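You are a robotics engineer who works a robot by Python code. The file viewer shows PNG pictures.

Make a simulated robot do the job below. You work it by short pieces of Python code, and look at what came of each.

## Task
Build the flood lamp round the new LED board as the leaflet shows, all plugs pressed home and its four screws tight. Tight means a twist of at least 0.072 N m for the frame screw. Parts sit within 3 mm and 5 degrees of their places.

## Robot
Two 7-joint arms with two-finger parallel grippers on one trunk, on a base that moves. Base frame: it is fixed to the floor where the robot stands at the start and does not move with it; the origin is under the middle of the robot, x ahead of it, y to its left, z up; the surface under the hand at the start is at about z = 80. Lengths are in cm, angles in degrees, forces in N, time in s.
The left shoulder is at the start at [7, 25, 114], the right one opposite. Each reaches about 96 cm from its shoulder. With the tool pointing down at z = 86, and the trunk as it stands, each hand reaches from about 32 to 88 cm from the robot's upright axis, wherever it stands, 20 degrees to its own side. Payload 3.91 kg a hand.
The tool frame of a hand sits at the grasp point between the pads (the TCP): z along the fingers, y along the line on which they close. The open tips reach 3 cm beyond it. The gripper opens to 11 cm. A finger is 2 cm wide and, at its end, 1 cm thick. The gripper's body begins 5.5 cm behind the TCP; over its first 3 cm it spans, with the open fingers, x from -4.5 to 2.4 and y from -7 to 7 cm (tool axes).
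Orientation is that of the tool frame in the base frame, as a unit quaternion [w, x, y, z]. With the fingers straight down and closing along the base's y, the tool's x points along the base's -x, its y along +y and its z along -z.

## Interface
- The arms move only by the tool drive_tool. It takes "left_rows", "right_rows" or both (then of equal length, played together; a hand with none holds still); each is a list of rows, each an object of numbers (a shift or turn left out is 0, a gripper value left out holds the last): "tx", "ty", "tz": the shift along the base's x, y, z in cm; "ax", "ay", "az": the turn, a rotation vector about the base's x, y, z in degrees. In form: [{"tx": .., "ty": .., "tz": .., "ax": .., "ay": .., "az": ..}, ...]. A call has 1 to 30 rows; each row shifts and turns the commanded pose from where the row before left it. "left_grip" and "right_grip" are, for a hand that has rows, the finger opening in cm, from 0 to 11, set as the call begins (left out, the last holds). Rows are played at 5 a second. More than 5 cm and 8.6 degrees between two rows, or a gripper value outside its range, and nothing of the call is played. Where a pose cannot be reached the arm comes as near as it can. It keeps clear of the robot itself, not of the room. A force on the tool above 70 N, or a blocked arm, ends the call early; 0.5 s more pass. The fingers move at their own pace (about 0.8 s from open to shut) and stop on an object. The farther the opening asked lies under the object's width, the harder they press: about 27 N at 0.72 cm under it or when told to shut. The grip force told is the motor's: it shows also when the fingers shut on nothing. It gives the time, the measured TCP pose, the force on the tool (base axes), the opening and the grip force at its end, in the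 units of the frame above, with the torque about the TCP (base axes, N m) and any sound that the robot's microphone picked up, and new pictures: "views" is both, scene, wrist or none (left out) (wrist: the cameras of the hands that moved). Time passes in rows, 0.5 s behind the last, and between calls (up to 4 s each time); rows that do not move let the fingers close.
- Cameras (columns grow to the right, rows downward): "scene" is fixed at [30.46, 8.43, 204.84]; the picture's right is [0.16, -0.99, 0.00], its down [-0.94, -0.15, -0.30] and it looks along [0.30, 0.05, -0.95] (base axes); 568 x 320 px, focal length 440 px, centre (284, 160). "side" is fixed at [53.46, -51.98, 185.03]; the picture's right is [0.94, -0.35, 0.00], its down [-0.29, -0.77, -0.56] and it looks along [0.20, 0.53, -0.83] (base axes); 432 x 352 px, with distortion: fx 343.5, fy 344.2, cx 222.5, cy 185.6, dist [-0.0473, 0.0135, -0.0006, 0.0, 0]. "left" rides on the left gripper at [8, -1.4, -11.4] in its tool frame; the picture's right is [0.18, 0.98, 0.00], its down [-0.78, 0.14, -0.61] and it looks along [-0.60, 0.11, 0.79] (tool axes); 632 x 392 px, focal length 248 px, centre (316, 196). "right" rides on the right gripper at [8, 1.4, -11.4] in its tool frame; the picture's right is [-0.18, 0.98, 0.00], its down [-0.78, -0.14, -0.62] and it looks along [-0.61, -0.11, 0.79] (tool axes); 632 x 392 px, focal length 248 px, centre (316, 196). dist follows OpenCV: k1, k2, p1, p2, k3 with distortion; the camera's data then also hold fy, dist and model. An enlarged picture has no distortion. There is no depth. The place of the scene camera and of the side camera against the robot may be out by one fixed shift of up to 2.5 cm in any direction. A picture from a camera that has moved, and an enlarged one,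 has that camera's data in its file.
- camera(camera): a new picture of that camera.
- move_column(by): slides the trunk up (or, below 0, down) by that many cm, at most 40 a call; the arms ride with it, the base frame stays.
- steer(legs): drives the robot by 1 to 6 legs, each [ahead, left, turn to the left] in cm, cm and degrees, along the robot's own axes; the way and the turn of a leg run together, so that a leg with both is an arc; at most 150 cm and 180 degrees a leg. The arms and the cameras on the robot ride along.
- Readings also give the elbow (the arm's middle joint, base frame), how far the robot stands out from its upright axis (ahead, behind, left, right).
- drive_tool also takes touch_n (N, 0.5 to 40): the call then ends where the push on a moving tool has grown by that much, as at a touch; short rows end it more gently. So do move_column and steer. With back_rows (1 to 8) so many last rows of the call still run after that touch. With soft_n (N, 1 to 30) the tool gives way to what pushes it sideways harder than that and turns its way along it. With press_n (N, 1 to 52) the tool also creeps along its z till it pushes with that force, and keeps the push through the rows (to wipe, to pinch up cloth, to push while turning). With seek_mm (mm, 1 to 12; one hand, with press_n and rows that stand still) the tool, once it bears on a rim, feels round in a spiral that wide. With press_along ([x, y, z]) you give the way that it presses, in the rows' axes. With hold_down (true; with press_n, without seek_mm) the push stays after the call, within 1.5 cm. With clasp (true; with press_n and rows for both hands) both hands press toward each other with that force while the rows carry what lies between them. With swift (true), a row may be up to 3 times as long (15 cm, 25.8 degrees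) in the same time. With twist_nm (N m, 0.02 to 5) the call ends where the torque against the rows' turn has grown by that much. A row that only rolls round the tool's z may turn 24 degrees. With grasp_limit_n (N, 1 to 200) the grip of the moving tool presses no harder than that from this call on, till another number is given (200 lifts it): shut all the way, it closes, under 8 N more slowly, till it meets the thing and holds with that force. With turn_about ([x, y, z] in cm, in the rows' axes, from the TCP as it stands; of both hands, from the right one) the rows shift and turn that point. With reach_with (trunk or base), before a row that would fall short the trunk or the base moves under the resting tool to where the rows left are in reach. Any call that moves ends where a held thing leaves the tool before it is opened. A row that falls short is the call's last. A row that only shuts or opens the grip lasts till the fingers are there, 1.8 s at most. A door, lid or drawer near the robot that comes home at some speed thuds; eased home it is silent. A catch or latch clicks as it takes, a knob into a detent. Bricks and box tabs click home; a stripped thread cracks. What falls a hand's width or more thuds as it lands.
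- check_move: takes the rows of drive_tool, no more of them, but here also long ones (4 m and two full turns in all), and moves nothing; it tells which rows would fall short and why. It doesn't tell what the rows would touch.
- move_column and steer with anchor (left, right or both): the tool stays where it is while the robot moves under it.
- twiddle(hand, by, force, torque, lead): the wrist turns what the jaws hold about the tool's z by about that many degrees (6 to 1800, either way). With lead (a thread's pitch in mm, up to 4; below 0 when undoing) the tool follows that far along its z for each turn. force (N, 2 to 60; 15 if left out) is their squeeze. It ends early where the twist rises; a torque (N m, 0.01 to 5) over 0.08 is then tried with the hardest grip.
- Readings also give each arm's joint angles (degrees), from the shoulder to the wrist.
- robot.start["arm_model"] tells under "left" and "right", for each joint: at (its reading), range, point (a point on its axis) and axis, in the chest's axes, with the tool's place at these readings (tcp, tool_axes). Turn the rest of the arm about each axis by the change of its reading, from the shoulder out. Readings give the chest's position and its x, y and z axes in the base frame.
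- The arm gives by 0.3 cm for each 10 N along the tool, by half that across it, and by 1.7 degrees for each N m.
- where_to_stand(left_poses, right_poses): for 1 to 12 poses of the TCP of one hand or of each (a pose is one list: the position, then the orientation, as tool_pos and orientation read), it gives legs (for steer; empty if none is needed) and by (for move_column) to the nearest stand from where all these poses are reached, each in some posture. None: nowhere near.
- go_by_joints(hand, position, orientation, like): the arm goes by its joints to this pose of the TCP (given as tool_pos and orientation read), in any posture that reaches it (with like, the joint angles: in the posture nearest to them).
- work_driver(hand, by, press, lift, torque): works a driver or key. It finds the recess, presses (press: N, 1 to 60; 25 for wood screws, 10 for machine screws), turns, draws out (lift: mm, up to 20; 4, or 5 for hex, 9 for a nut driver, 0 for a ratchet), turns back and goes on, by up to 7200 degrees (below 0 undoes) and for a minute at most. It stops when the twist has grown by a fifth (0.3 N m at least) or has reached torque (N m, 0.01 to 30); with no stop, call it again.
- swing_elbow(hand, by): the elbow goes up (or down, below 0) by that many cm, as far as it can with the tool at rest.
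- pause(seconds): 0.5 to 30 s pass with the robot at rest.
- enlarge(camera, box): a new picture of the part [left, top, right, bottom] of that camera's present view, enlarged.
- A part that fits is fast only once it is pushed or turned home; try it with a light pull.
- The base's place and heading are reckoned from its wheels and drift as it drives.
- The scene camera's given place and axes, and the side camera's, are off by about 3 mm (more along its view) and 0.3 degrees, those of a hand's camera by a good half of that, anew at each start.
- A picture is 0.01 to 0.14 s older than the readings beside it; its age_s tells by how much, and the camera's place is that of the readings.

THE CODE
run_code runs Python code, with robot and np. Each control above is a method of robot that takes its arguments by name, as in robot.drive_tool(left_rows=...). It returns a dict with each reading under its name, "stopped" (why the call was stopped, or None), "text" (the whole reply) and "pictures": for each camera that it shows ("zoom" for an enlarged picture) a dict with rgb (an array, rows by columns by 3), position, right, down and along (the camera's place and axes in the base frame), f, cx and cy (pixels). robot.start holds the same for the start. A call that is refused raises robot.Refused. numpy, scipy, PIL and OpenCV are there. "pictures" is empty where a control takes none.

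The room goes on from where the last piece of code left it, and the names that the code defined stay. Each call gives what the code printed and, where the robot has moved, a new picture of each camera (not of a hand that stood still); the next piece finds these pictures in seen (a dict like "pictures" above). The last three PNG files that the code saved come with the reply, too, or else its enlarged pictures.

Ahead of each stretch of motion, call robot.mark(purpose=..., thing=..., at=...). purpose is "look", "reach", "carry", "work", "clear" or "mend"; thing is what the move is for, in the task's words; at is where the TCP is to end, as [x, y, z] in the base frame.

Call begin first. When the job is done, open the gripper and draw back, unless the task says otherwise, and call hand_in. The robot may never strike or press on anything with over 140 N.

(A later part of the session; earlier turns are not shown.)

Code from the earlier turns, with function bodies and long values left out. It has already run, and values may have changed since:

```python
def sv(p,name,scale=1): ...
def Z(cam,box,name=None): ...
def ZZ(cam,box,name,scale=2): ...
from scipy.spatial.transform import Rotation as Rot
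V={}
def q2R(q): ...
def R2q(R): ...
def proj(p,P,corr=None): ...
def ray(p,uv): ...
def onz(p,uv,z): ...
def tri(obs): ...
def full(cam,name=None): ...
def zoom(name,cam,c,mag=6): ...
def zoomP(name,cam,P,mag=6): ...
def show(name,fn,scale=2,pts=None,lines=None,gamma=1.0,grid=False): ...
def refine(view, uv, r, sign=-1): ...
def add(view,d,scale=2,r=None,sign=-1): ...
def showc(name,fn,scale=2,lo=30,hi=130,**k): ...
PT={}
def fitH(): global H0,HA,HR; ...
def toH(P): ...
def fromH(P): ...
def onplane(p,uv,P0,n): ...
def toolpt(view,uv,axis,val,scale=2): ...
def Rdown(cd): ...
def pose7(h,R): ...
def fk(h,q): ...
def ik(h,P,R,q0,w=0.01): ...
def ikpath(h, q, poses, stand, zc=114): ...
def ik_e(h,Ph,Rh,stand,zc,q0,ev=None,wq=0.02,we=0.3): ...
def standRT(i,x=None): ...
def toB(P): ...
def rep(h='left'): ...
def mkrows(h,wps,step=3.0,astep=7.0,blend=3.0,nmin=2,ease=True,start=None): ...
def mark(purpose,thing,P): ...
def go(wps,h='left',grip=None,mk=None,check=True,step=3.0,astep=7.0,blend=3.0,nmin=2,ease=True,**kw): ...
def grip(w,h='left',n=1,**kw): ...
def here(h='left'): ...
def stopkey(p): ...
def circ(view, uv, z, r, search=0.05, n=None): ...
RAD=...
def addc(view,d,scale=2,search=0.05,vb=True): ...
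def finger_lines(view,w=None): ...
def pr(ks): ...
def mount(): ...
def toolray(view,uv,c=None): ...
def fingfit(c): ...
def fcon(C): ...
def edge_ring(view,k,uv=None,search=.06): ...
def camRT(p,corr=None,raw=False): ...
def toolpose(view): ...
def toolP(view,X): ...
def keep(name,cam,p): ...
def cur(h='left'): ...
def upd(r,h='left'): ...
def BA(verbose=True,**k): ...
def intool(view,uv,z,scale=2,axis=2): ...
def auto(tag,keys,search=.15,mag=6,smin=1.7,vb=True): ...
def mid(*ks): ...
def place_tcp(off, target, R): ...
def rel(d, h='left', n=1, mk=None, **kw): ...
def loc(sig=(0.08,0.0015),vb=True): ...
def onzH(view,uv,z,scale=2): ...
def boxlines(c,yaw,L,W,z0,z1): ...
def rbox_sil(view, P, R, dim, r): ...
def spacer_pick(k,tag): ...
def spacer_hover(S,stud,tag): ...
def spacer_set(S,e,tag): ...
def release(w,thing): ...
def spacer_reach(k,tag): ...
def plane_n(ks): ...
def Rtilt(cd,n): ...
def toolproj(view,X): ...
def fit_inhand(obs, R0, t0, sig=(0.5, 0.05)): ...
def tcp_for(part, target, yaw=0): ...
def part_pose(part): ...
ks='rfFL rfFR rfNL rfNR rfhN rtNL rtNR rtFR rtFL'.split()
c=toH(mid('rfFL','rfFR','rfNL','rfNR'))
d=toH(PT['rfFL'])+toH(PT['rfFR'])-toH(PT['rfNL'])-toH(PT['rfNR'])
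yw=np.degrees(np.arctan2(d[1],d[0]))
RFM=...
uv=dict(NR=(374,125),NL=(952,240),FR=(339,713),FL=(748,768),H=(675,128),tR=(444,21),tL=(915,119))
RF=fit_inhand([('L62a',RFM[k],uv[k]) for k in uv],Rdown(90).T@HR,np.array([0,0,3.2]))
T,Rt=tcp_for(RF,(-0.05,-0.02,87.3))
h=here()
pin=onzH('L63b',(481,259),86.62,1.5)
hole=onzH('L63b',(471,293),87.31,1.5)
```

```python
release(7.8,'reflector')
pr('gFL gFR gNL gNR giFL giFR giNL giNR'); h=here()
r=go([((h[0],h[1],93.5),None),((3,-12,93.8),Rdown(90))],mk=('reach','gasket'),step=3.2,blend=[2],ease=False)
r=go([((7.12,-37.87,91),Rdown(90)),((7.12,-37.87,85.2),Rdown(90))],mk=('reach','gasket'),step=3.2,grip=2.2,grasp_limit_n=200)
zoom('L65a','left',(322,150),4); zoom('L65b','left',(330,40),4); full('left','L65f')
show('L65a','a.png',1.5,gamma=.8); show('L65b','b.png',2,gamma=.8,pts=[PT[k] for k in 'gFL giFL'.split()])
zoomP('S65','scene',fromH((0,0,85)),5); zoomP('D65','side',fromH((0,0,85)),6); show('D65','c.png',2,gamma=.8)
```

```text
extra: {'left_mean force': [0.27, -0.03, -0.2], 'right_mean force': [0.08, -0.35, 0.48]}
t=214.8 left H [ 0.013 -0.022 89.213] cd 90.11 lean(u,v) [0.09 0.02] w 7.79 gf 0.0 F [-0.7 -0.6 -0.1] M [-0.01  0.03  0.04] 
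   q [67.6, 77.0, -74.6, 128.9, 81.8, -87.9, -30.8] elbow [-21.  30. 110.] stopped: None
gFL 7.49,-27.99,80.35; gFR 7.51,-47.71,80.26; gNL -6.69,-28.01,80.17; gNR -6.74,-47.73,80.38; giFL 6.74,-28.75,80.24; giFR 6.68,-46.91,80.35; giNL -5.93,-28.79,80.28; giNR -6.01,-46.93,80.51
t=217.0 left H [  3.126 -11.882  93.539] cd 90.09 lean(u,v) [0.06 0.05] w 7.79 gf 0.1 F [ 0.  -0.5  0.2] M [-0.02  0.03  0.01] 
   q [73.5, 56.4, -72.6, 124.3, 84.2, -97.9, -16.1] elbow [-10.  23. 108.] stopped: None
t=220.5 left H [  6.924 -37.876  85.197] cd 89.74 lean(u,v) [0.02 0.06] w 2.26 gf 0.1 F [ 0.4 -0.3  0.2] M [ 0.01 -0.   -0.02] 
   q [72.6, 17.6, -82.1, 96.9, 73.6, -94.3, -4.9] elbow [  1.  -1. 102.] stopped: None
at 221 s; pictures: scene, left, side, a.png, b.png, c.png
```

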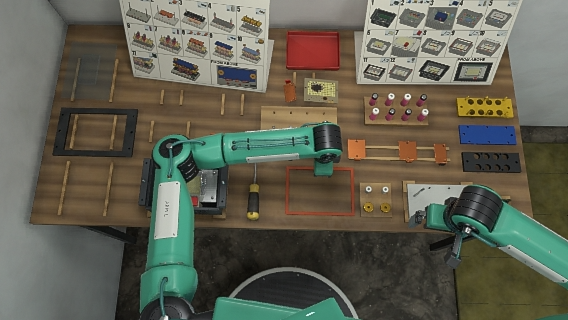

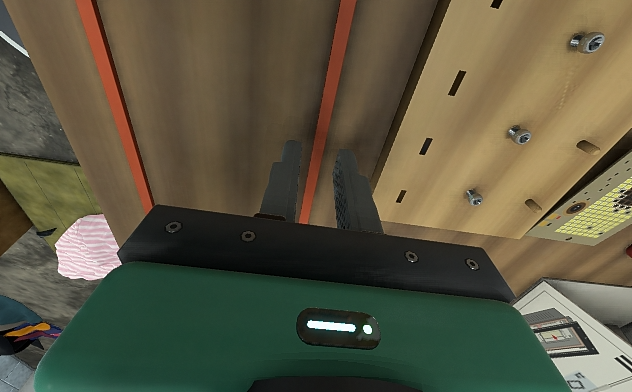

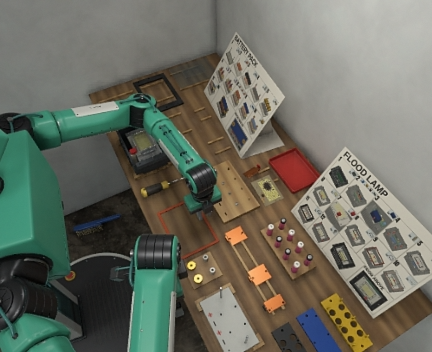

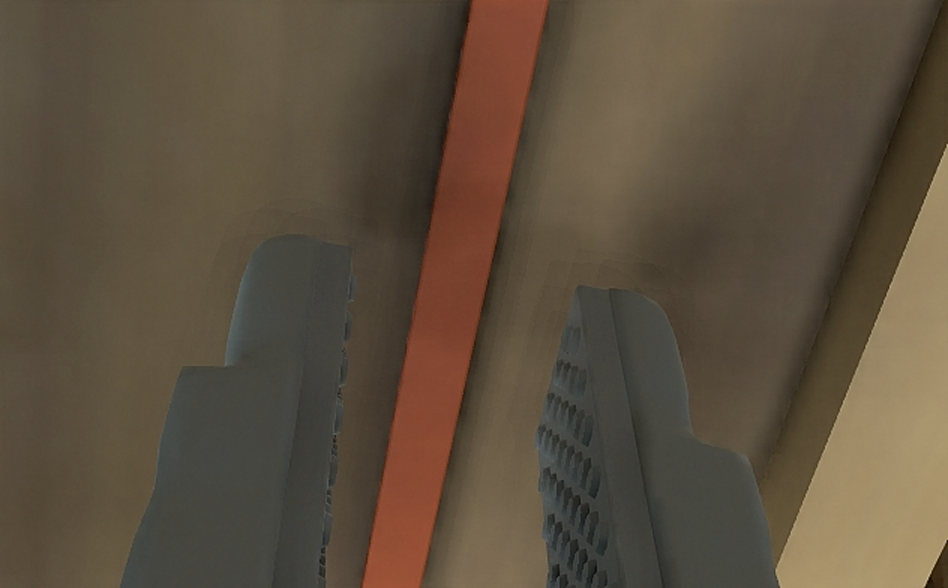

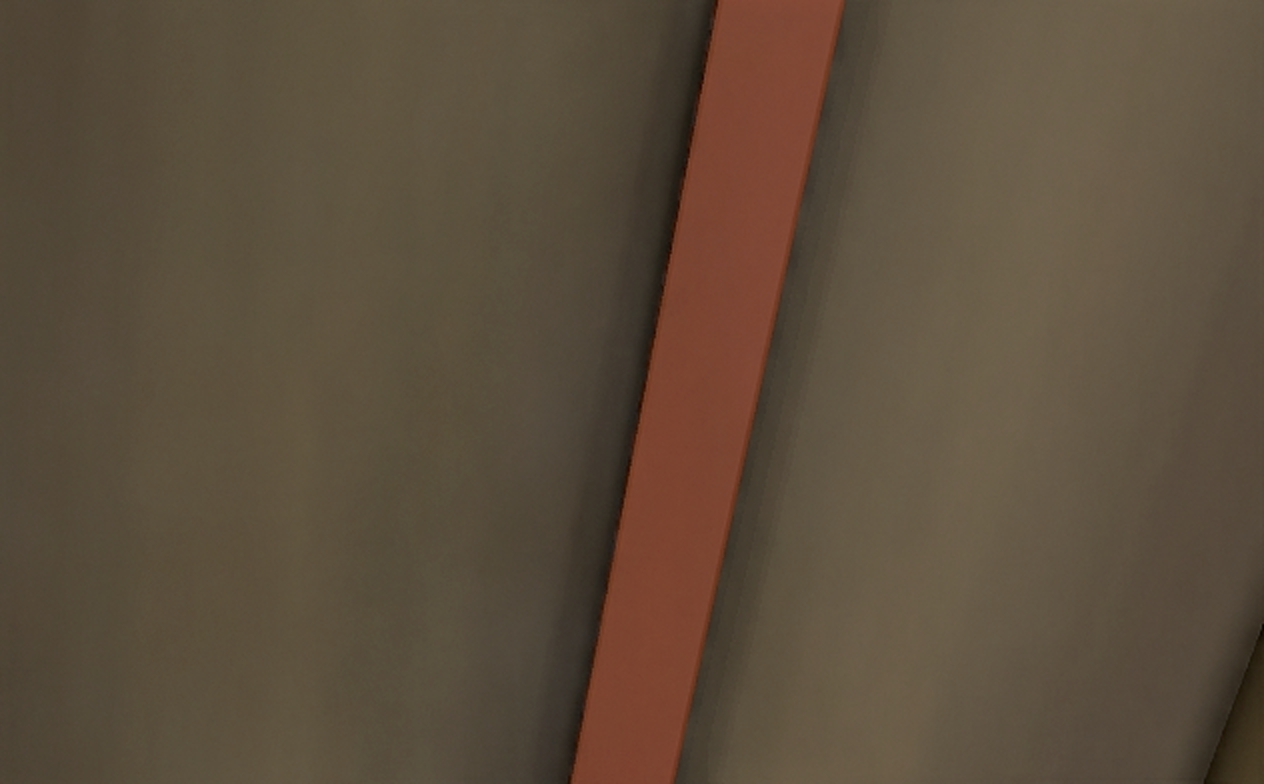

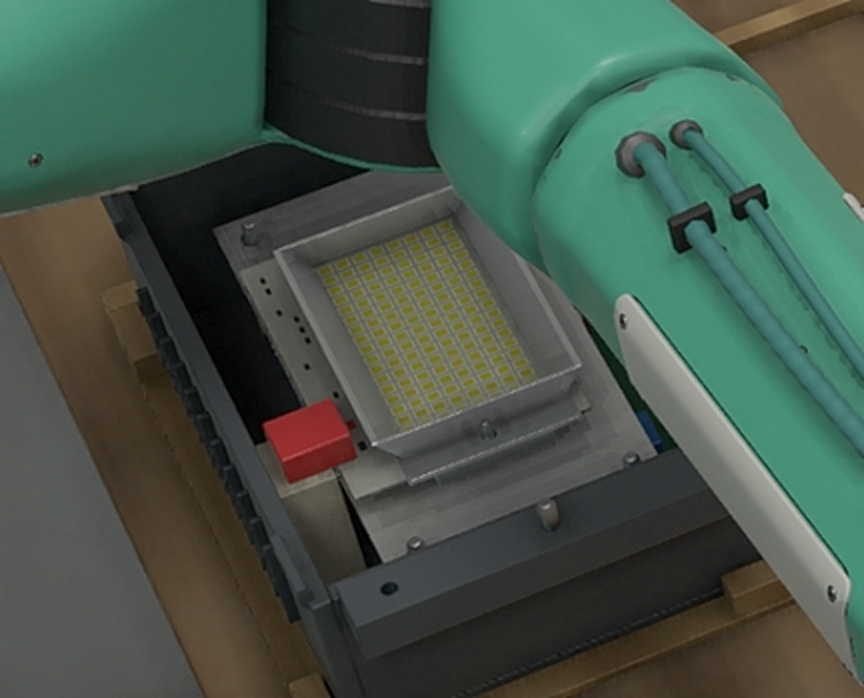

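```python
auto('L65','sc2 sc3 sc4',search=.3,smin=1.4); loc(sig=(.12,.0015)); rep()
X=np.array([onzH('L65b',uv,80.3) for uv in [(718,0),(845,0),(571,783),(679,783)]]+[onzH('L65a',uv,80.3,1.5) for uv in [(364,587),(421,587)]]); print(X)
uc=X[4:,0].mean()*.6+X[2:4,0].mean()*.4; yw=np.degrees(np.arctan2(-(X[:2,0].mean()-X[4:,0].mean()),X[0,1]-X[4,1])); print(uc,yw)
r=go([((uc,-37.87,83.7),Rdown(90+yw)),((uc,-37.87,82.85),None)],mk=('reach','gasket'),step=0.3,touch_n=2.5,grip=1.7,ease=False,blend=0.1)
zoom('L66a','left',(322,150),5); show('L66a','a.png',1.5,gamma=.8)
```

```text
sc2 -0.11,-0.05 r0.32 s1.5; sc3 -0.10,-0.13 r0.32 s1.4; sc4 -0.15,-0.05 r0.28 s2.0
loc n 3 adj [ 0.143  0.09  -0.047] [-0.08 -0.02  0.05] rms 2.45
t=220.5 left H [  7.087 -37.821  85.163] cd 89.79 lean(u,v) [ 0.03 -0.03] w 2.26 gf 0.1 F [ 0.4 -0.3  0.2] M [ 0.01 -0.   -0.02] 
   q [72.6, 17.6, -82.1, 96.9, 73.6, -94.3, -4.9] elbow [  1.  -1. 102.] stopped: None
[[  6.761 -29.504  80.3  ]
 [  7.561 -29.36   80.3  ]
 [  6.774 -34.441  80.3  ]
 [  7.614 -34.289  80.3  ]
 [  6.815 -42.749  80.3  ]
 [  7.596 -42.606  80.3  ]]
7.200805354392805 0.19375235781239802
t=222.5 left H [  7.121 -37.958  83.171] cd 90.22 lean(u,v) [-0.16 -0.32] w 1.75 gf 0.1 F [0.7 0.5 0.2] M [ 0.01 -0.    0.  ] 
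   q [71.0, 17.4, -82.9, 95.8, 72.0, -92.6, -5.2] elbow [  1.  -1. 101.] stopped: None
at 223 s; pictures: scene, left, side, a.png
```

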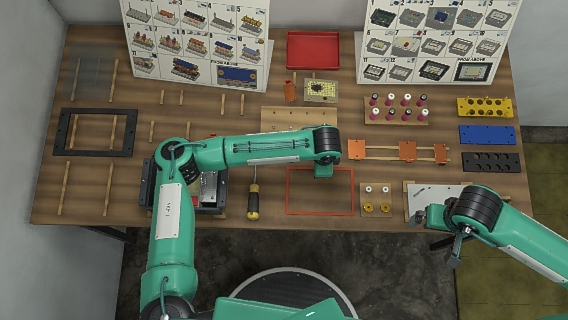

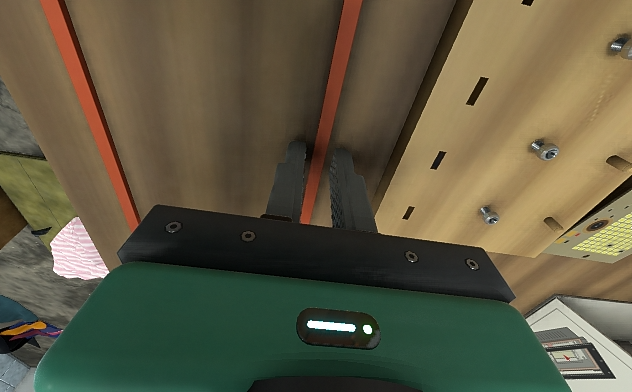

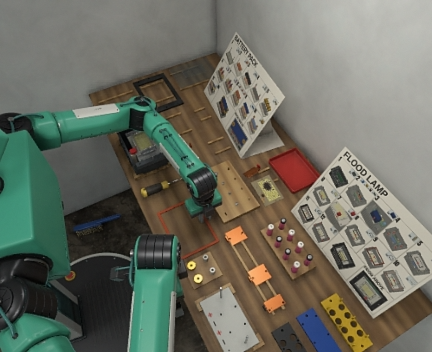

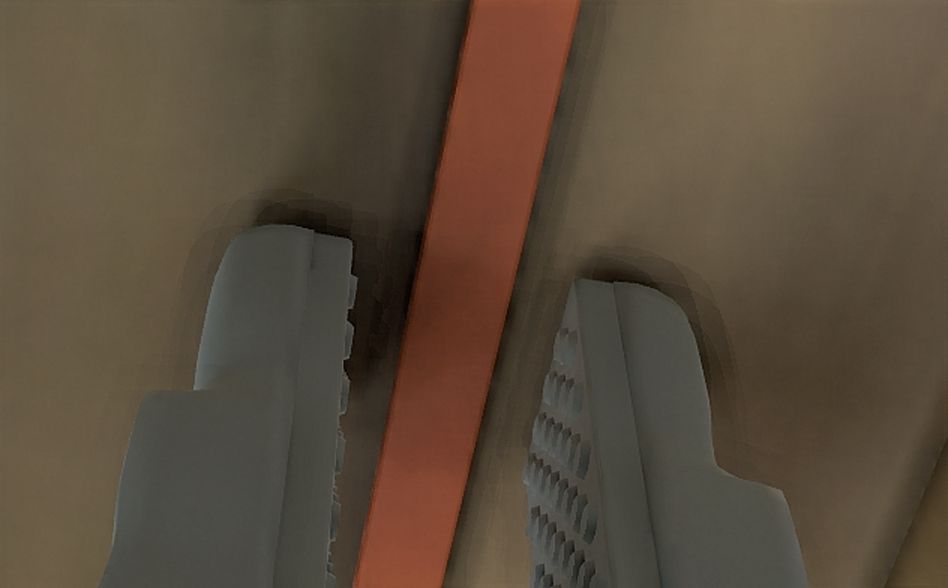

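```python
r=rel([(0,0,-0.45)],n=[4],mk=('reach','gasket'),touch_n=2.5)
zoom('L67a','left',(322,150),5); show('L67a','a.png',1.5,gamma=.8)
zoom('L67b','left',(445,150),3); show('L67b','b.png',2,gamma=.8,pts=[PT[k] for k in('slreNR','slreNL','slreFR','slreFL')])
```

```text
extra: {'stopped in row 4 (left hand)': "the force on the tool changed by as much as was asked; the commanded pose now lies on the row's line, as far along as the tool got"}
t=223.8 left H [  7.026 -37.95   83.045] cd 90.24 lean(u,v) [-0.23 -0.27] w 1.75 gf 0.1 F [-0.6  0.2 -0.4] M [0.02 0.02 0.  ] 
   q [70.8, 17.4, -83.0, 95.8, 71.8, -92.5, -5.2] elbow [  1.  -1. 101.] stopped: stopped in row 4 (left hand): the force on the tool changed by as much as was asked; the commanded pose now lies on the row's line, as far along as the tool got
at 224 s; pictures: scene, side, a.png, b.png
```

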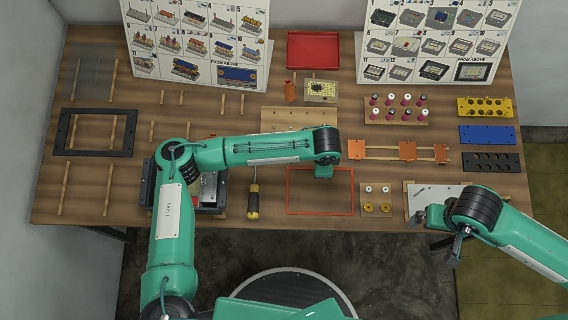

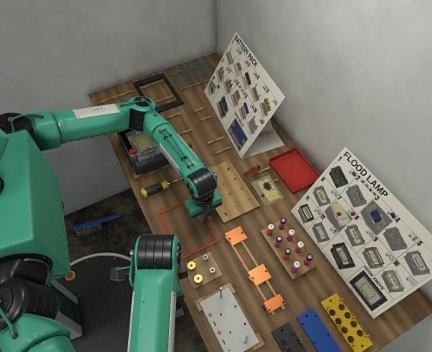

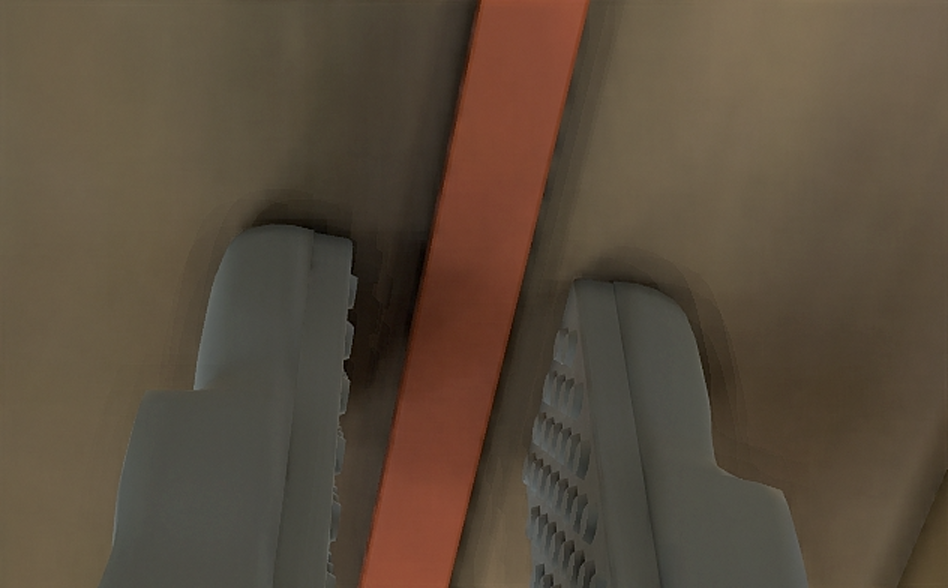

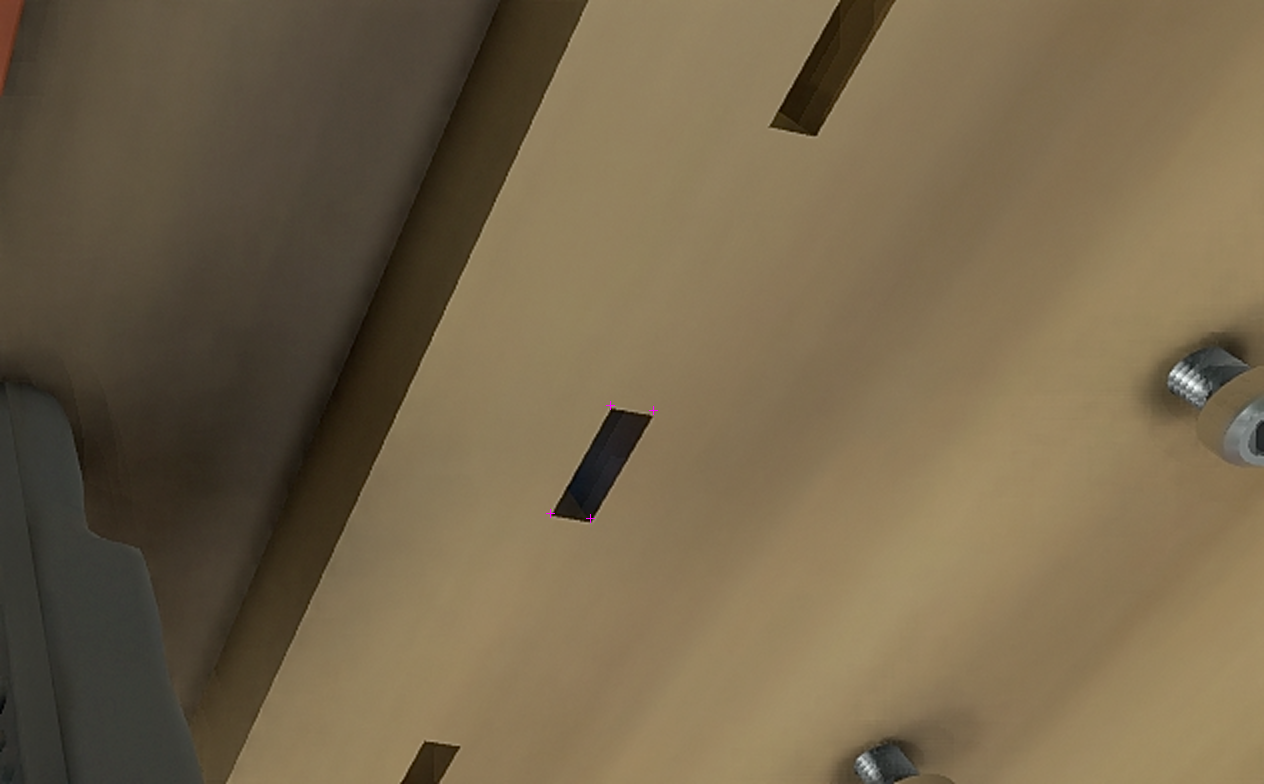

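```python
add('L67b',dict(slreNL=(611,409),slreFL=(653,416),slreNR=(552,514),slreFR=(591,522))); loc(sig=(.12,.0015)); rep(); G=cur()
r=rel([(0.03,0,-0.05),(0,0,0)],mk=('reach','gasket'),grip=0)
zoomP('S68','scene',fromH((0.4,-37.9,80.3)),5.5)
h=here()
r=rel([(0,0,0.4),(0,0,3.6)],n=[2,4],mk=('carry','gasket'))
zoomP('S69','scene',fromH((0.4,-37.9,84.3)),5.5); zoomP('D69','side',fromH((0.4,-37.9,84.3)),5)
show('S69','a.png',2); show('D69','b.png',2.5); zoom('L69a','left',(322,150),5); show('L69a','c.png',1.5,gamma=.8)
```

```text
loc n 4 adj [-0.041  0.036  0.025] [0. 0. 0.] rms 0.59
t=223.8 left H [  6.991 -37.908  83.07 ] cd 90.24 lean(u,v) [-0.24 -0.27] w 1.75 gf 0.1 F [-0.6  0.2 -0.4] M [0.02 0.02 0.  ] 
   q [70.8, 17.4, -83.0, 95.8, 71.8, -92.5, -5.2] elbow [  1.  -1. 101.] stopped: stopped in row 4 (left hand): the force on the tool changed by as much as was asked; the commanded pose now lies on the row's line, as far along as the tool got
t=224.6 left H [  7.18  -37.892  83.007] cd 90.21 lean(u,v) [-0.19 -0.28] w 0.65 gf 27.2 F [1.5 0.6 1.9] M [ 0.04 -0.01 -0.03] 
   q [70.8, 17.3, -83.0, 95.6, 71.9, -92.5, -5.3] elbow [  1.  -1. 101.] stopped: None
t=226.1 left H [  7.027 -37.875  86.848] cd 90.21 lean(u,v) [-0.18 -0.25] w 0.65 gf 26.8 F [-0.1  0.1 -0.2] M [0.02 0.02 0.02] 
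   q [73.3, 17.4, -80.7, 97.3, 74.7, -95.7, -4.3] elbow [  2.  -1. 103.] stopped: None
at 226 s; pictures: scene, left, side, a.png, b.png, c.png
```

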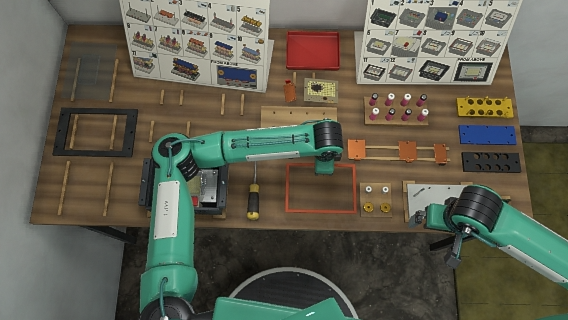

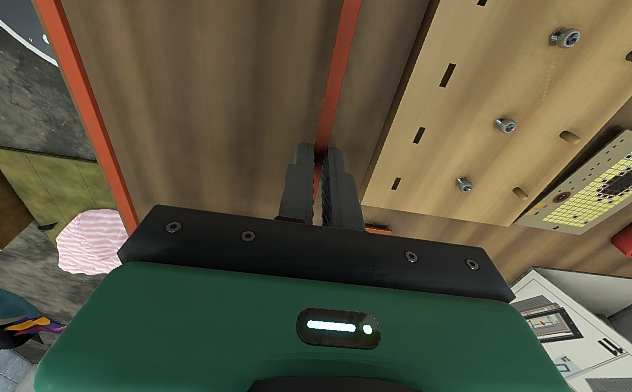

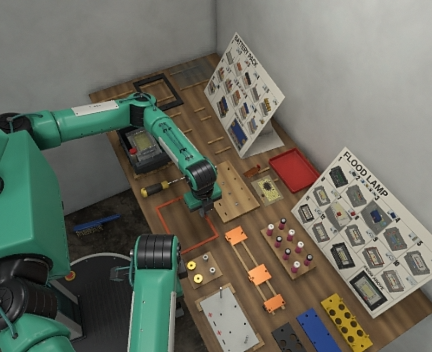

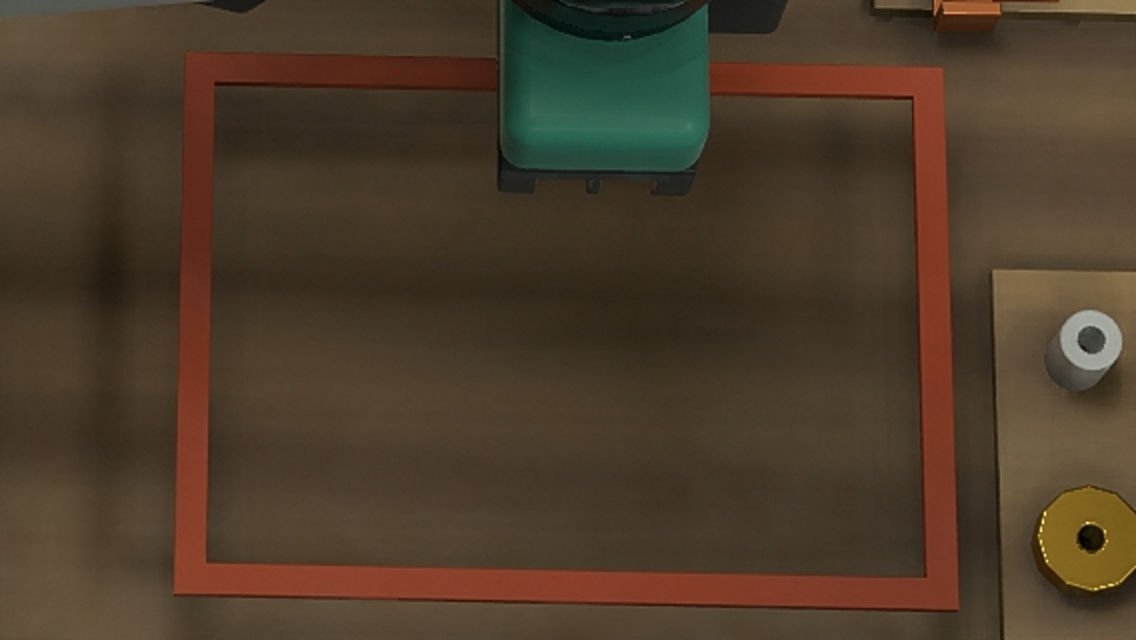

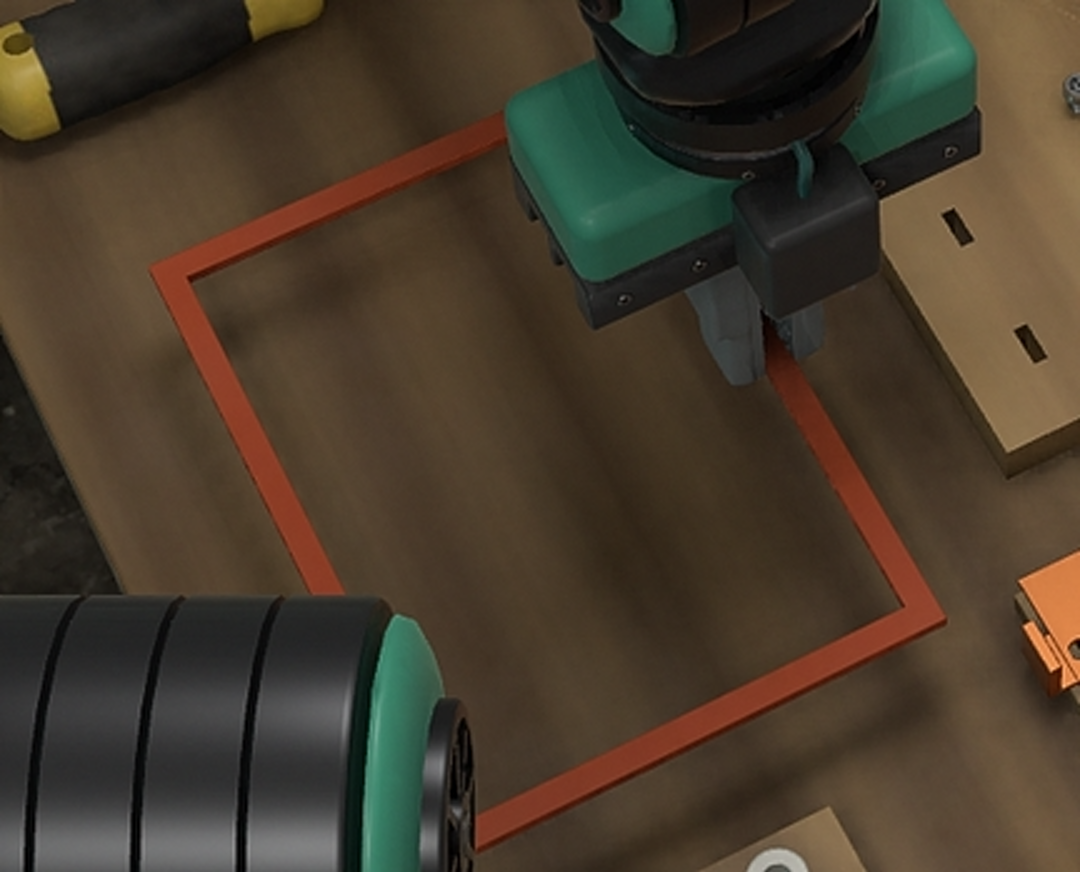

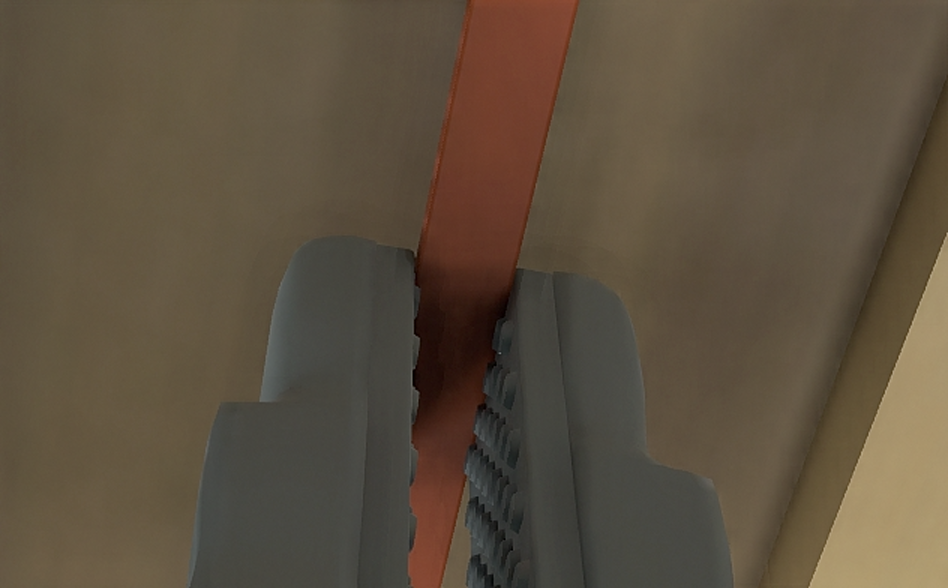

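```python
print(list(PT.keys()))
rep()
```

```text
['ch1', 'ch2', 'cap1', 'cap2', 'fu1', 'fu2', 're1', 're2', 'so1', 'so2', 'sFL', 'sFR', 'sNR', 'tFL', 'tFR', 'tNR', 'pL', 'pR', 'sNL', 'tNL', 'gFL', 'gFR', 'gNL', 'gNR', 'giFL', 'giFR', 'giNL', 'giNR', 'sp1', 'sp2', 'sp3', 'sp4', 'hpNR', 'hpFR', 'sc1', 'sc2', 'sc3', 'sc4', 'capT', 'kNL', 'kNR', 'kFR', 'chTL', 'chTR', 'fuFL', 'fuFR', 'fuNL', 'fuNR', 'reFL', 'reFR', 'reNL', 'reNR', 'plFL', 'plFR', 'plNL', 'plNR', 'ledHL', 'ledFL', 'ledFR', 'ledNL', 'frNL', 'r1F', 'r2F', 'ledHR', 'frhNL', 'frhML', 'frhNR', 'ledNR', 'frhFL', 'frhFR', 'frhMR', 'frFL', 'frFR', 'frNR', 'friFL', 'friFR', 'friNL', 'friNR', 'wFL', 'wNL', 'wbNR', 'wbNL', 'wbFL', 'wbFR', 'wcNR', 'rfFL', 'rfFR', 'rfNL', 'rfNR', 'rfhN', 'rtNL', 'rtNR', 'rtFR', 'rtFL', 'hpFL', 'hpNL', 'hcFL', 'hcFR', 'hcNL', 'hcNR', 'hbFL', 'hbFR', 'hbNL', 'hbNR', 'hbpL', 'hbpR', 'hb0NR', 'kFL', 'pcbFL', 'pcbNL', 'pcbNR', 'flFL', 'trFL', 'trFR', 'trNL', 'trNR', 'trFLi', 'trFRi', 'trNLi', 'trNRi', 'soFL', 'soFR', 'wiFL', 'wiFR', 'lgNRo', 'lgNRi', 'lgFRo', 'lgFRi', 'lgFLo', 'lgFLi', 'lgNLo', 'lgNLi', 'wiNL', 'slreNR', 'slreNL', 'slreFR', 'slreFL', 'cNL', 'cFL', 'qL', 'qR', 'bFL', 'bNR', 'bFR', 'bNL']
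t=226.1 left H [  7.027 -37.875  86.848] cd 90.21 lean(u,v) [-0.18 -0.25] w 0.65 gf 26.8 F [-0.1  0.1 -0.2] M [0.02 0.02 0.02] 
   q [73.3, 17.4, -80.7, 97.3, 74.7, -95.7, -4.3] elbow [  2.  -1. 103.] stopped: None
at 226 s; pictures: none, as the robot has not moved
```

```python
full('side','S70f'); full('scene','D70f'); full('left','L70f')
show('S70f','a.png',2); show('D70f','b.png',2); show('L70f','c.png',2)
print(V['S69'].keys())
for k in 'gFL gFR gNL gNR giFL giFR giNL giNR pL pR sFL sFR sNL sNR tFL tFR tNL tNR lgNRo lgNRi lgFRo lgFRi lgFLo lgFLi lgNLo lgNLi wiFL wiFR wiNL'.split(): print(k,toH(PT[k]).round(2))
```

```text
dict_keys(['position', 'right', 'down', 'along', 'f', 'cx', 'cy', 'age_s', 'rgb', 'cam', 'si'])
gFL [  7.49 -27.99  80.35]
gFR [  7.51 -47.71  80.26]
gNL [ -6.69 -28.01  80.17]
gNR [ -6.74 -47.73  80.38]
giFL [  6.74 -28.75  80.24]
giFR [  6.68 -46.91  80.35]
giNL [ -5.93 -28.79  80.28]
giNR [ -6.01 -46.93  80.51]
pL [-0.02 10.87 89.01]
pR [ -0.02 -10.9   88.98]
sFL [ 5.21 10.88 87.98]
sFR [  5.19 -10.89  87.98]
sNL [-5.21 10.89 87.95]
sNR [ -5.19 -10.89  87.98]
tFL [ 3.57  7.58 85.67]
tFR [ 3.61 -7.6  85.69]
tNL [-3.62  7.59 85.65]
tNR [-3.6  -7.6  85.66]
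lgNRo [ -6.48 -11.85  87.71]
lgNRi [ -6.55 -10.05  87.88]
lgFRo [  6.61 -11.85  87.82]
lgFRi [  6.59 -10.05  87.89]
lgFLo [ 6.63 11.83 87.84]
lgFLi [ 6.58 10.11 87.91]
lgNLo [-6.56 11.8  87.85]
lgNLi [-6.59  9.93 88.  ]
wiFL [ 6.7   9.36 87.29]
wiFR [ 6.7  -9.35 87.45]
wiNL [-6.7   9.46 87.07]
at 226 s; pictures: a.png, b.png, c.png
```

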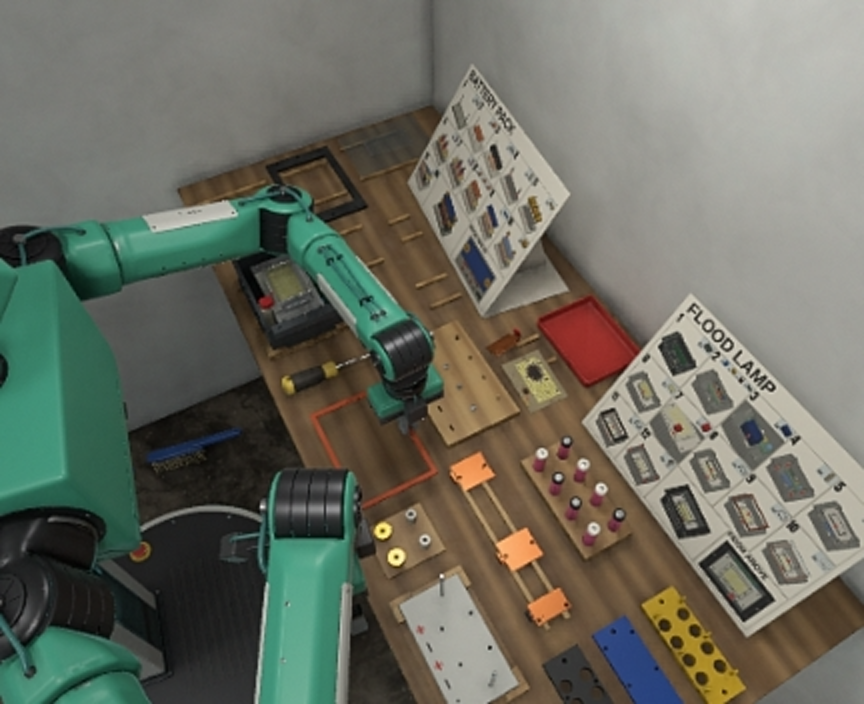

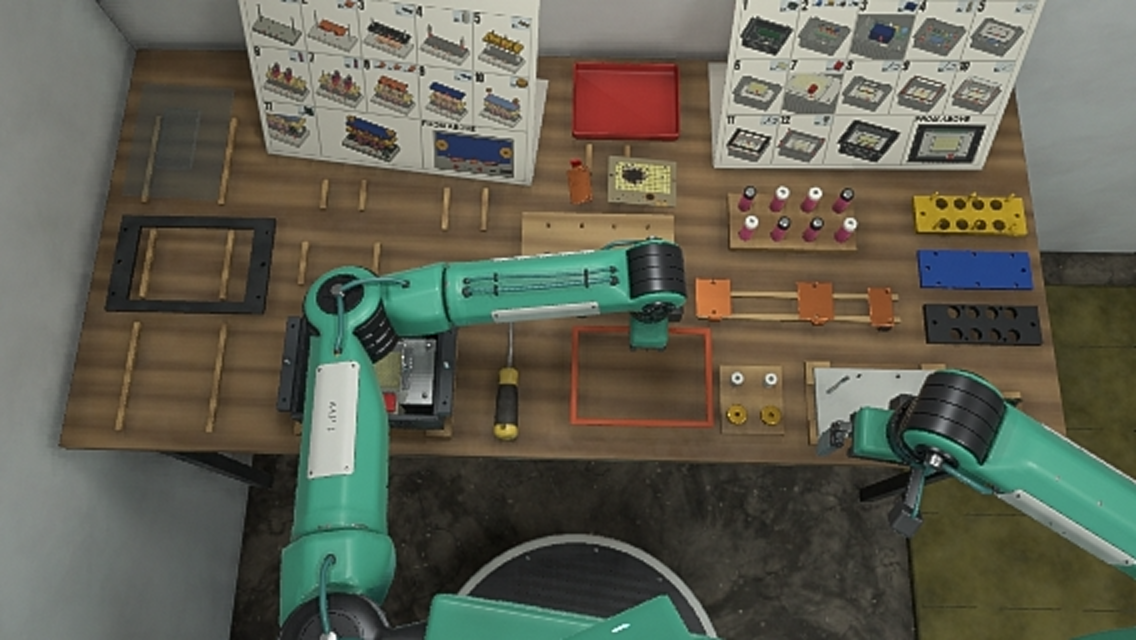

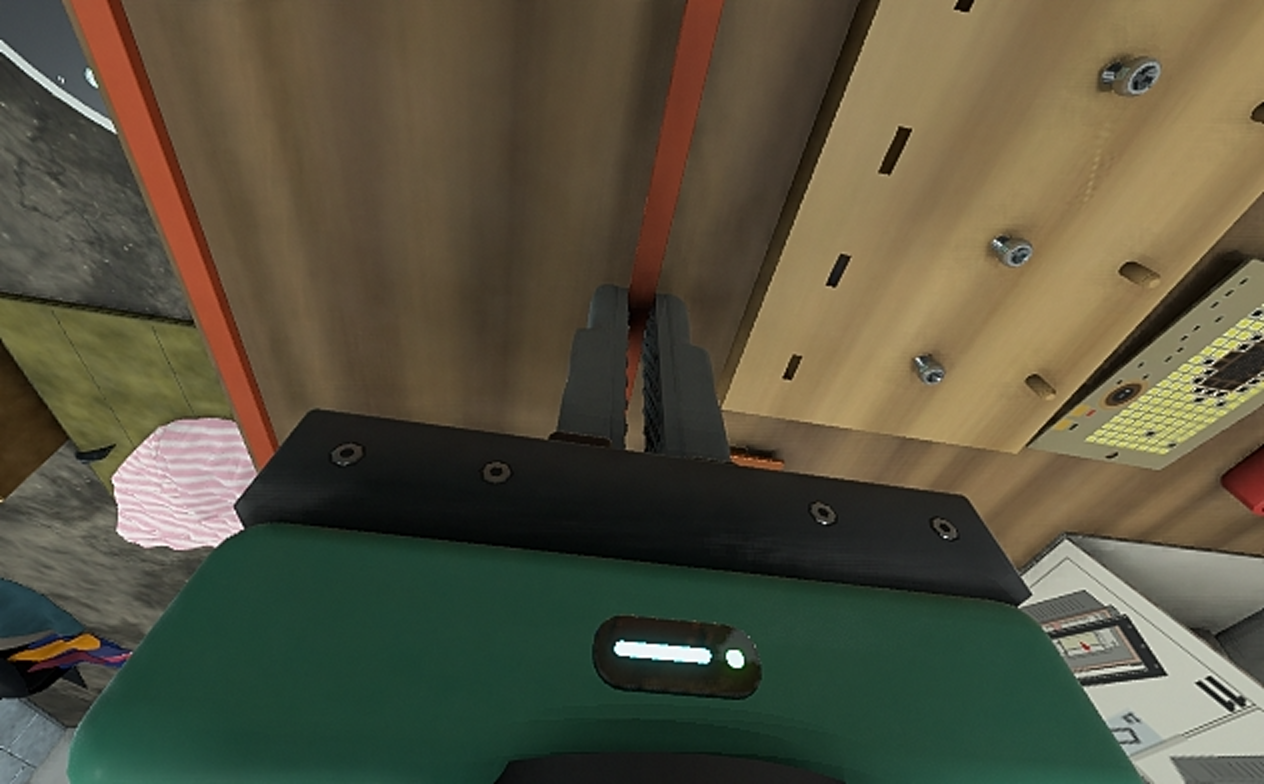

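```python
S={'FL':(186,52),'FR':(944,68),'NL':(174,594),'NR':(959,609)}
print(V['S69']['cam'],V['D69']['cam'],V['S69']['rgb'].shape,V['D69']['rgb'].shape)
show('S69','a.png',2); show('D69','b.png',2.5)
```

```text
scene side (320, 568, 3) (349, 432, 3)
at 226 s; pictures: a.png, b.png
```

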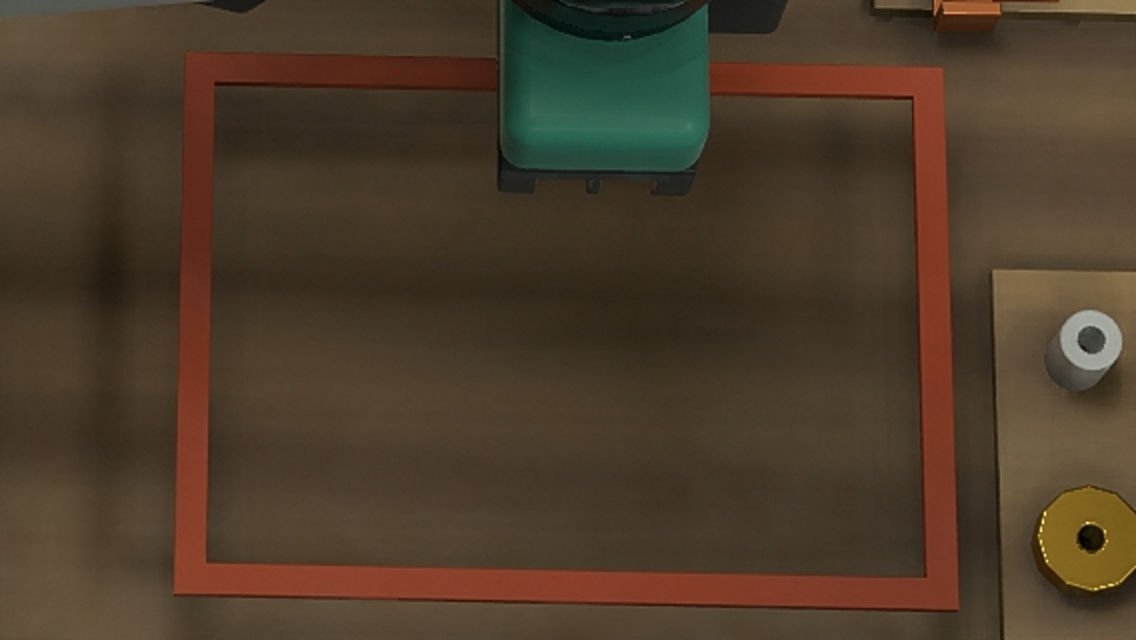

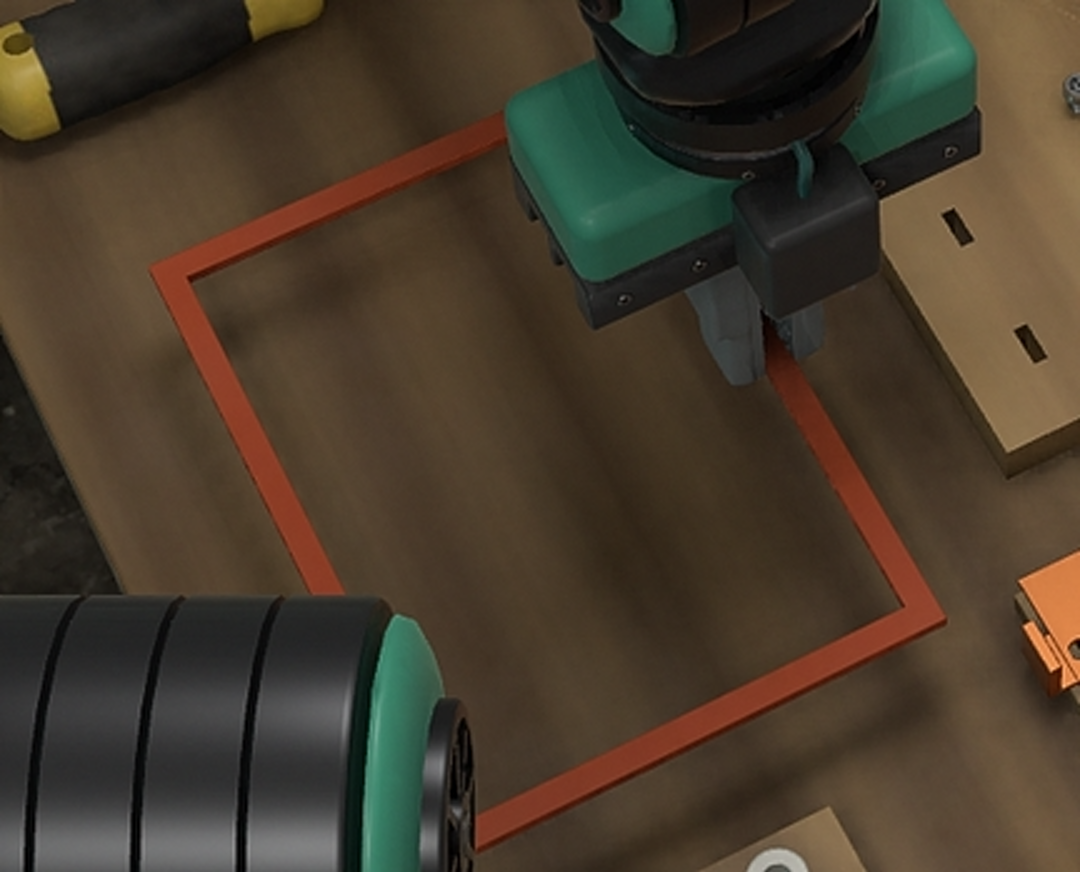

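```python
for k,a,b in [('NL',(174,594),(149,270)),('FR',(944,68),(946,618)),('iNL',(206,561),(188,278)),('iFR',(912,96),(903,605))]:
    P,e=tri([('S69',np.array(a)/2),('D69',np.array(b)/2.5)]); print(k,toH(P).round(2),e.round(2))
for k,uv in S.items(): print(k,onzH('S69',uv,84.1).round(2))
# hand cam: near bar and far bar edges
for uv in [(688,0),(722,0),(633,285),(660,290),(88,0),(133,0),(257,468),(277,440)]:
    print(uv,intool('L70f',uv,2.8).round(2))
```

```text
NL [ -6.88 -27.98  84.01] [0.01 0.01]
FR [  7.39 -47.72  84.21] [0. 0.]
iNL [ -6.04 -28.77  84.09] [0.02 0.02]
iFR [  6.59 -46.86  84.24] [0.01 0.01]
FL [  7.42 -27.97  84.1 ]
FR [  7.43 -47.73  84.1 ]
NL [ -6.88 -27.98  84.1 ]
NR [ -6.81 -47.75  84.1 ]
(688, 0) [ 8.31 -0.37  2.8 ]
(722, 0) [8.44 0.38 2.8 ]
(633, 285) [ 1.28 -0.31  2.8 ]
(660, 290) [1.27 0.54 2.8 ]
(88, 0) [  5.87 -13.58   2.8 ]
(133, 0) [  6.06 -12.59   2.8 ]
(257, 468) [ -9.58 -14.04   2.8 ]
(277, 440) [ -7.75 -12.83   2.8 ]
at 226 s; pictures: none, as the robot has not moved
```

```python
R90=Rdown(90.1)
r=go([((7.0,-35,93.5),R90),((6.8,-20,94.5),R90),((6.8,-0.02,94.0),R90),((6.8,-0.02,91.7),R90)],mk=('carry','gasket'),step=3.0,blend=2.0)
rep()
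auto('L71','sFL sFR sNL sNR pL pR tFL tFR tNL tNR')
zoomP('S71','scene',fromH((0,0,88)),4); zoomP('D71','side',fromH((0,0,88)),4); full('left','L71f')
show('S71','a.png',2); show('D71','b.png',2.5); show('L71f','c.png',2)
```

```text
t=230.7 left H [ 6.864 -0.04  91.694] cd 90.19 lean(u,v) [0.09 0.05] w 0.65 gf 27.3 F [-0.8 -0.7  0.1] M [-0.01 -0.03  0.01] 
   q [70.2, 70.2, -71.0, 117.5, 84.0, -93.2, -35.9] elbow [-17.  29. 109.] stopped: None
t=230.7 left H [ 6.864 -0.04  91.694] cd 90.19 lean(u,v) [0.09 0.05] w 0.65 gf 27.3 F [-0.8 -0.7  0.1] M [-0.01 -0.03  0.01] 
   q [70.2, 70.2, -71.0, 117.5, 84.0, -93.2, -35.9] elbow [-17.  29. 109.] stopped: None
sFR(X) 0.15,-0.11 r0.23 s0.2; sNR(X) -0.10,0.08 r0.24 s0.2; pR(X) 0.02,0.06 r0.18 s0.2; tFR 0.02,0.05 r0.13 s2.0; tNR 0.03,-0.00 r0.13 s2.2
at 231 s; pictures: scene, left, side, a.png, b.png, c.png
```

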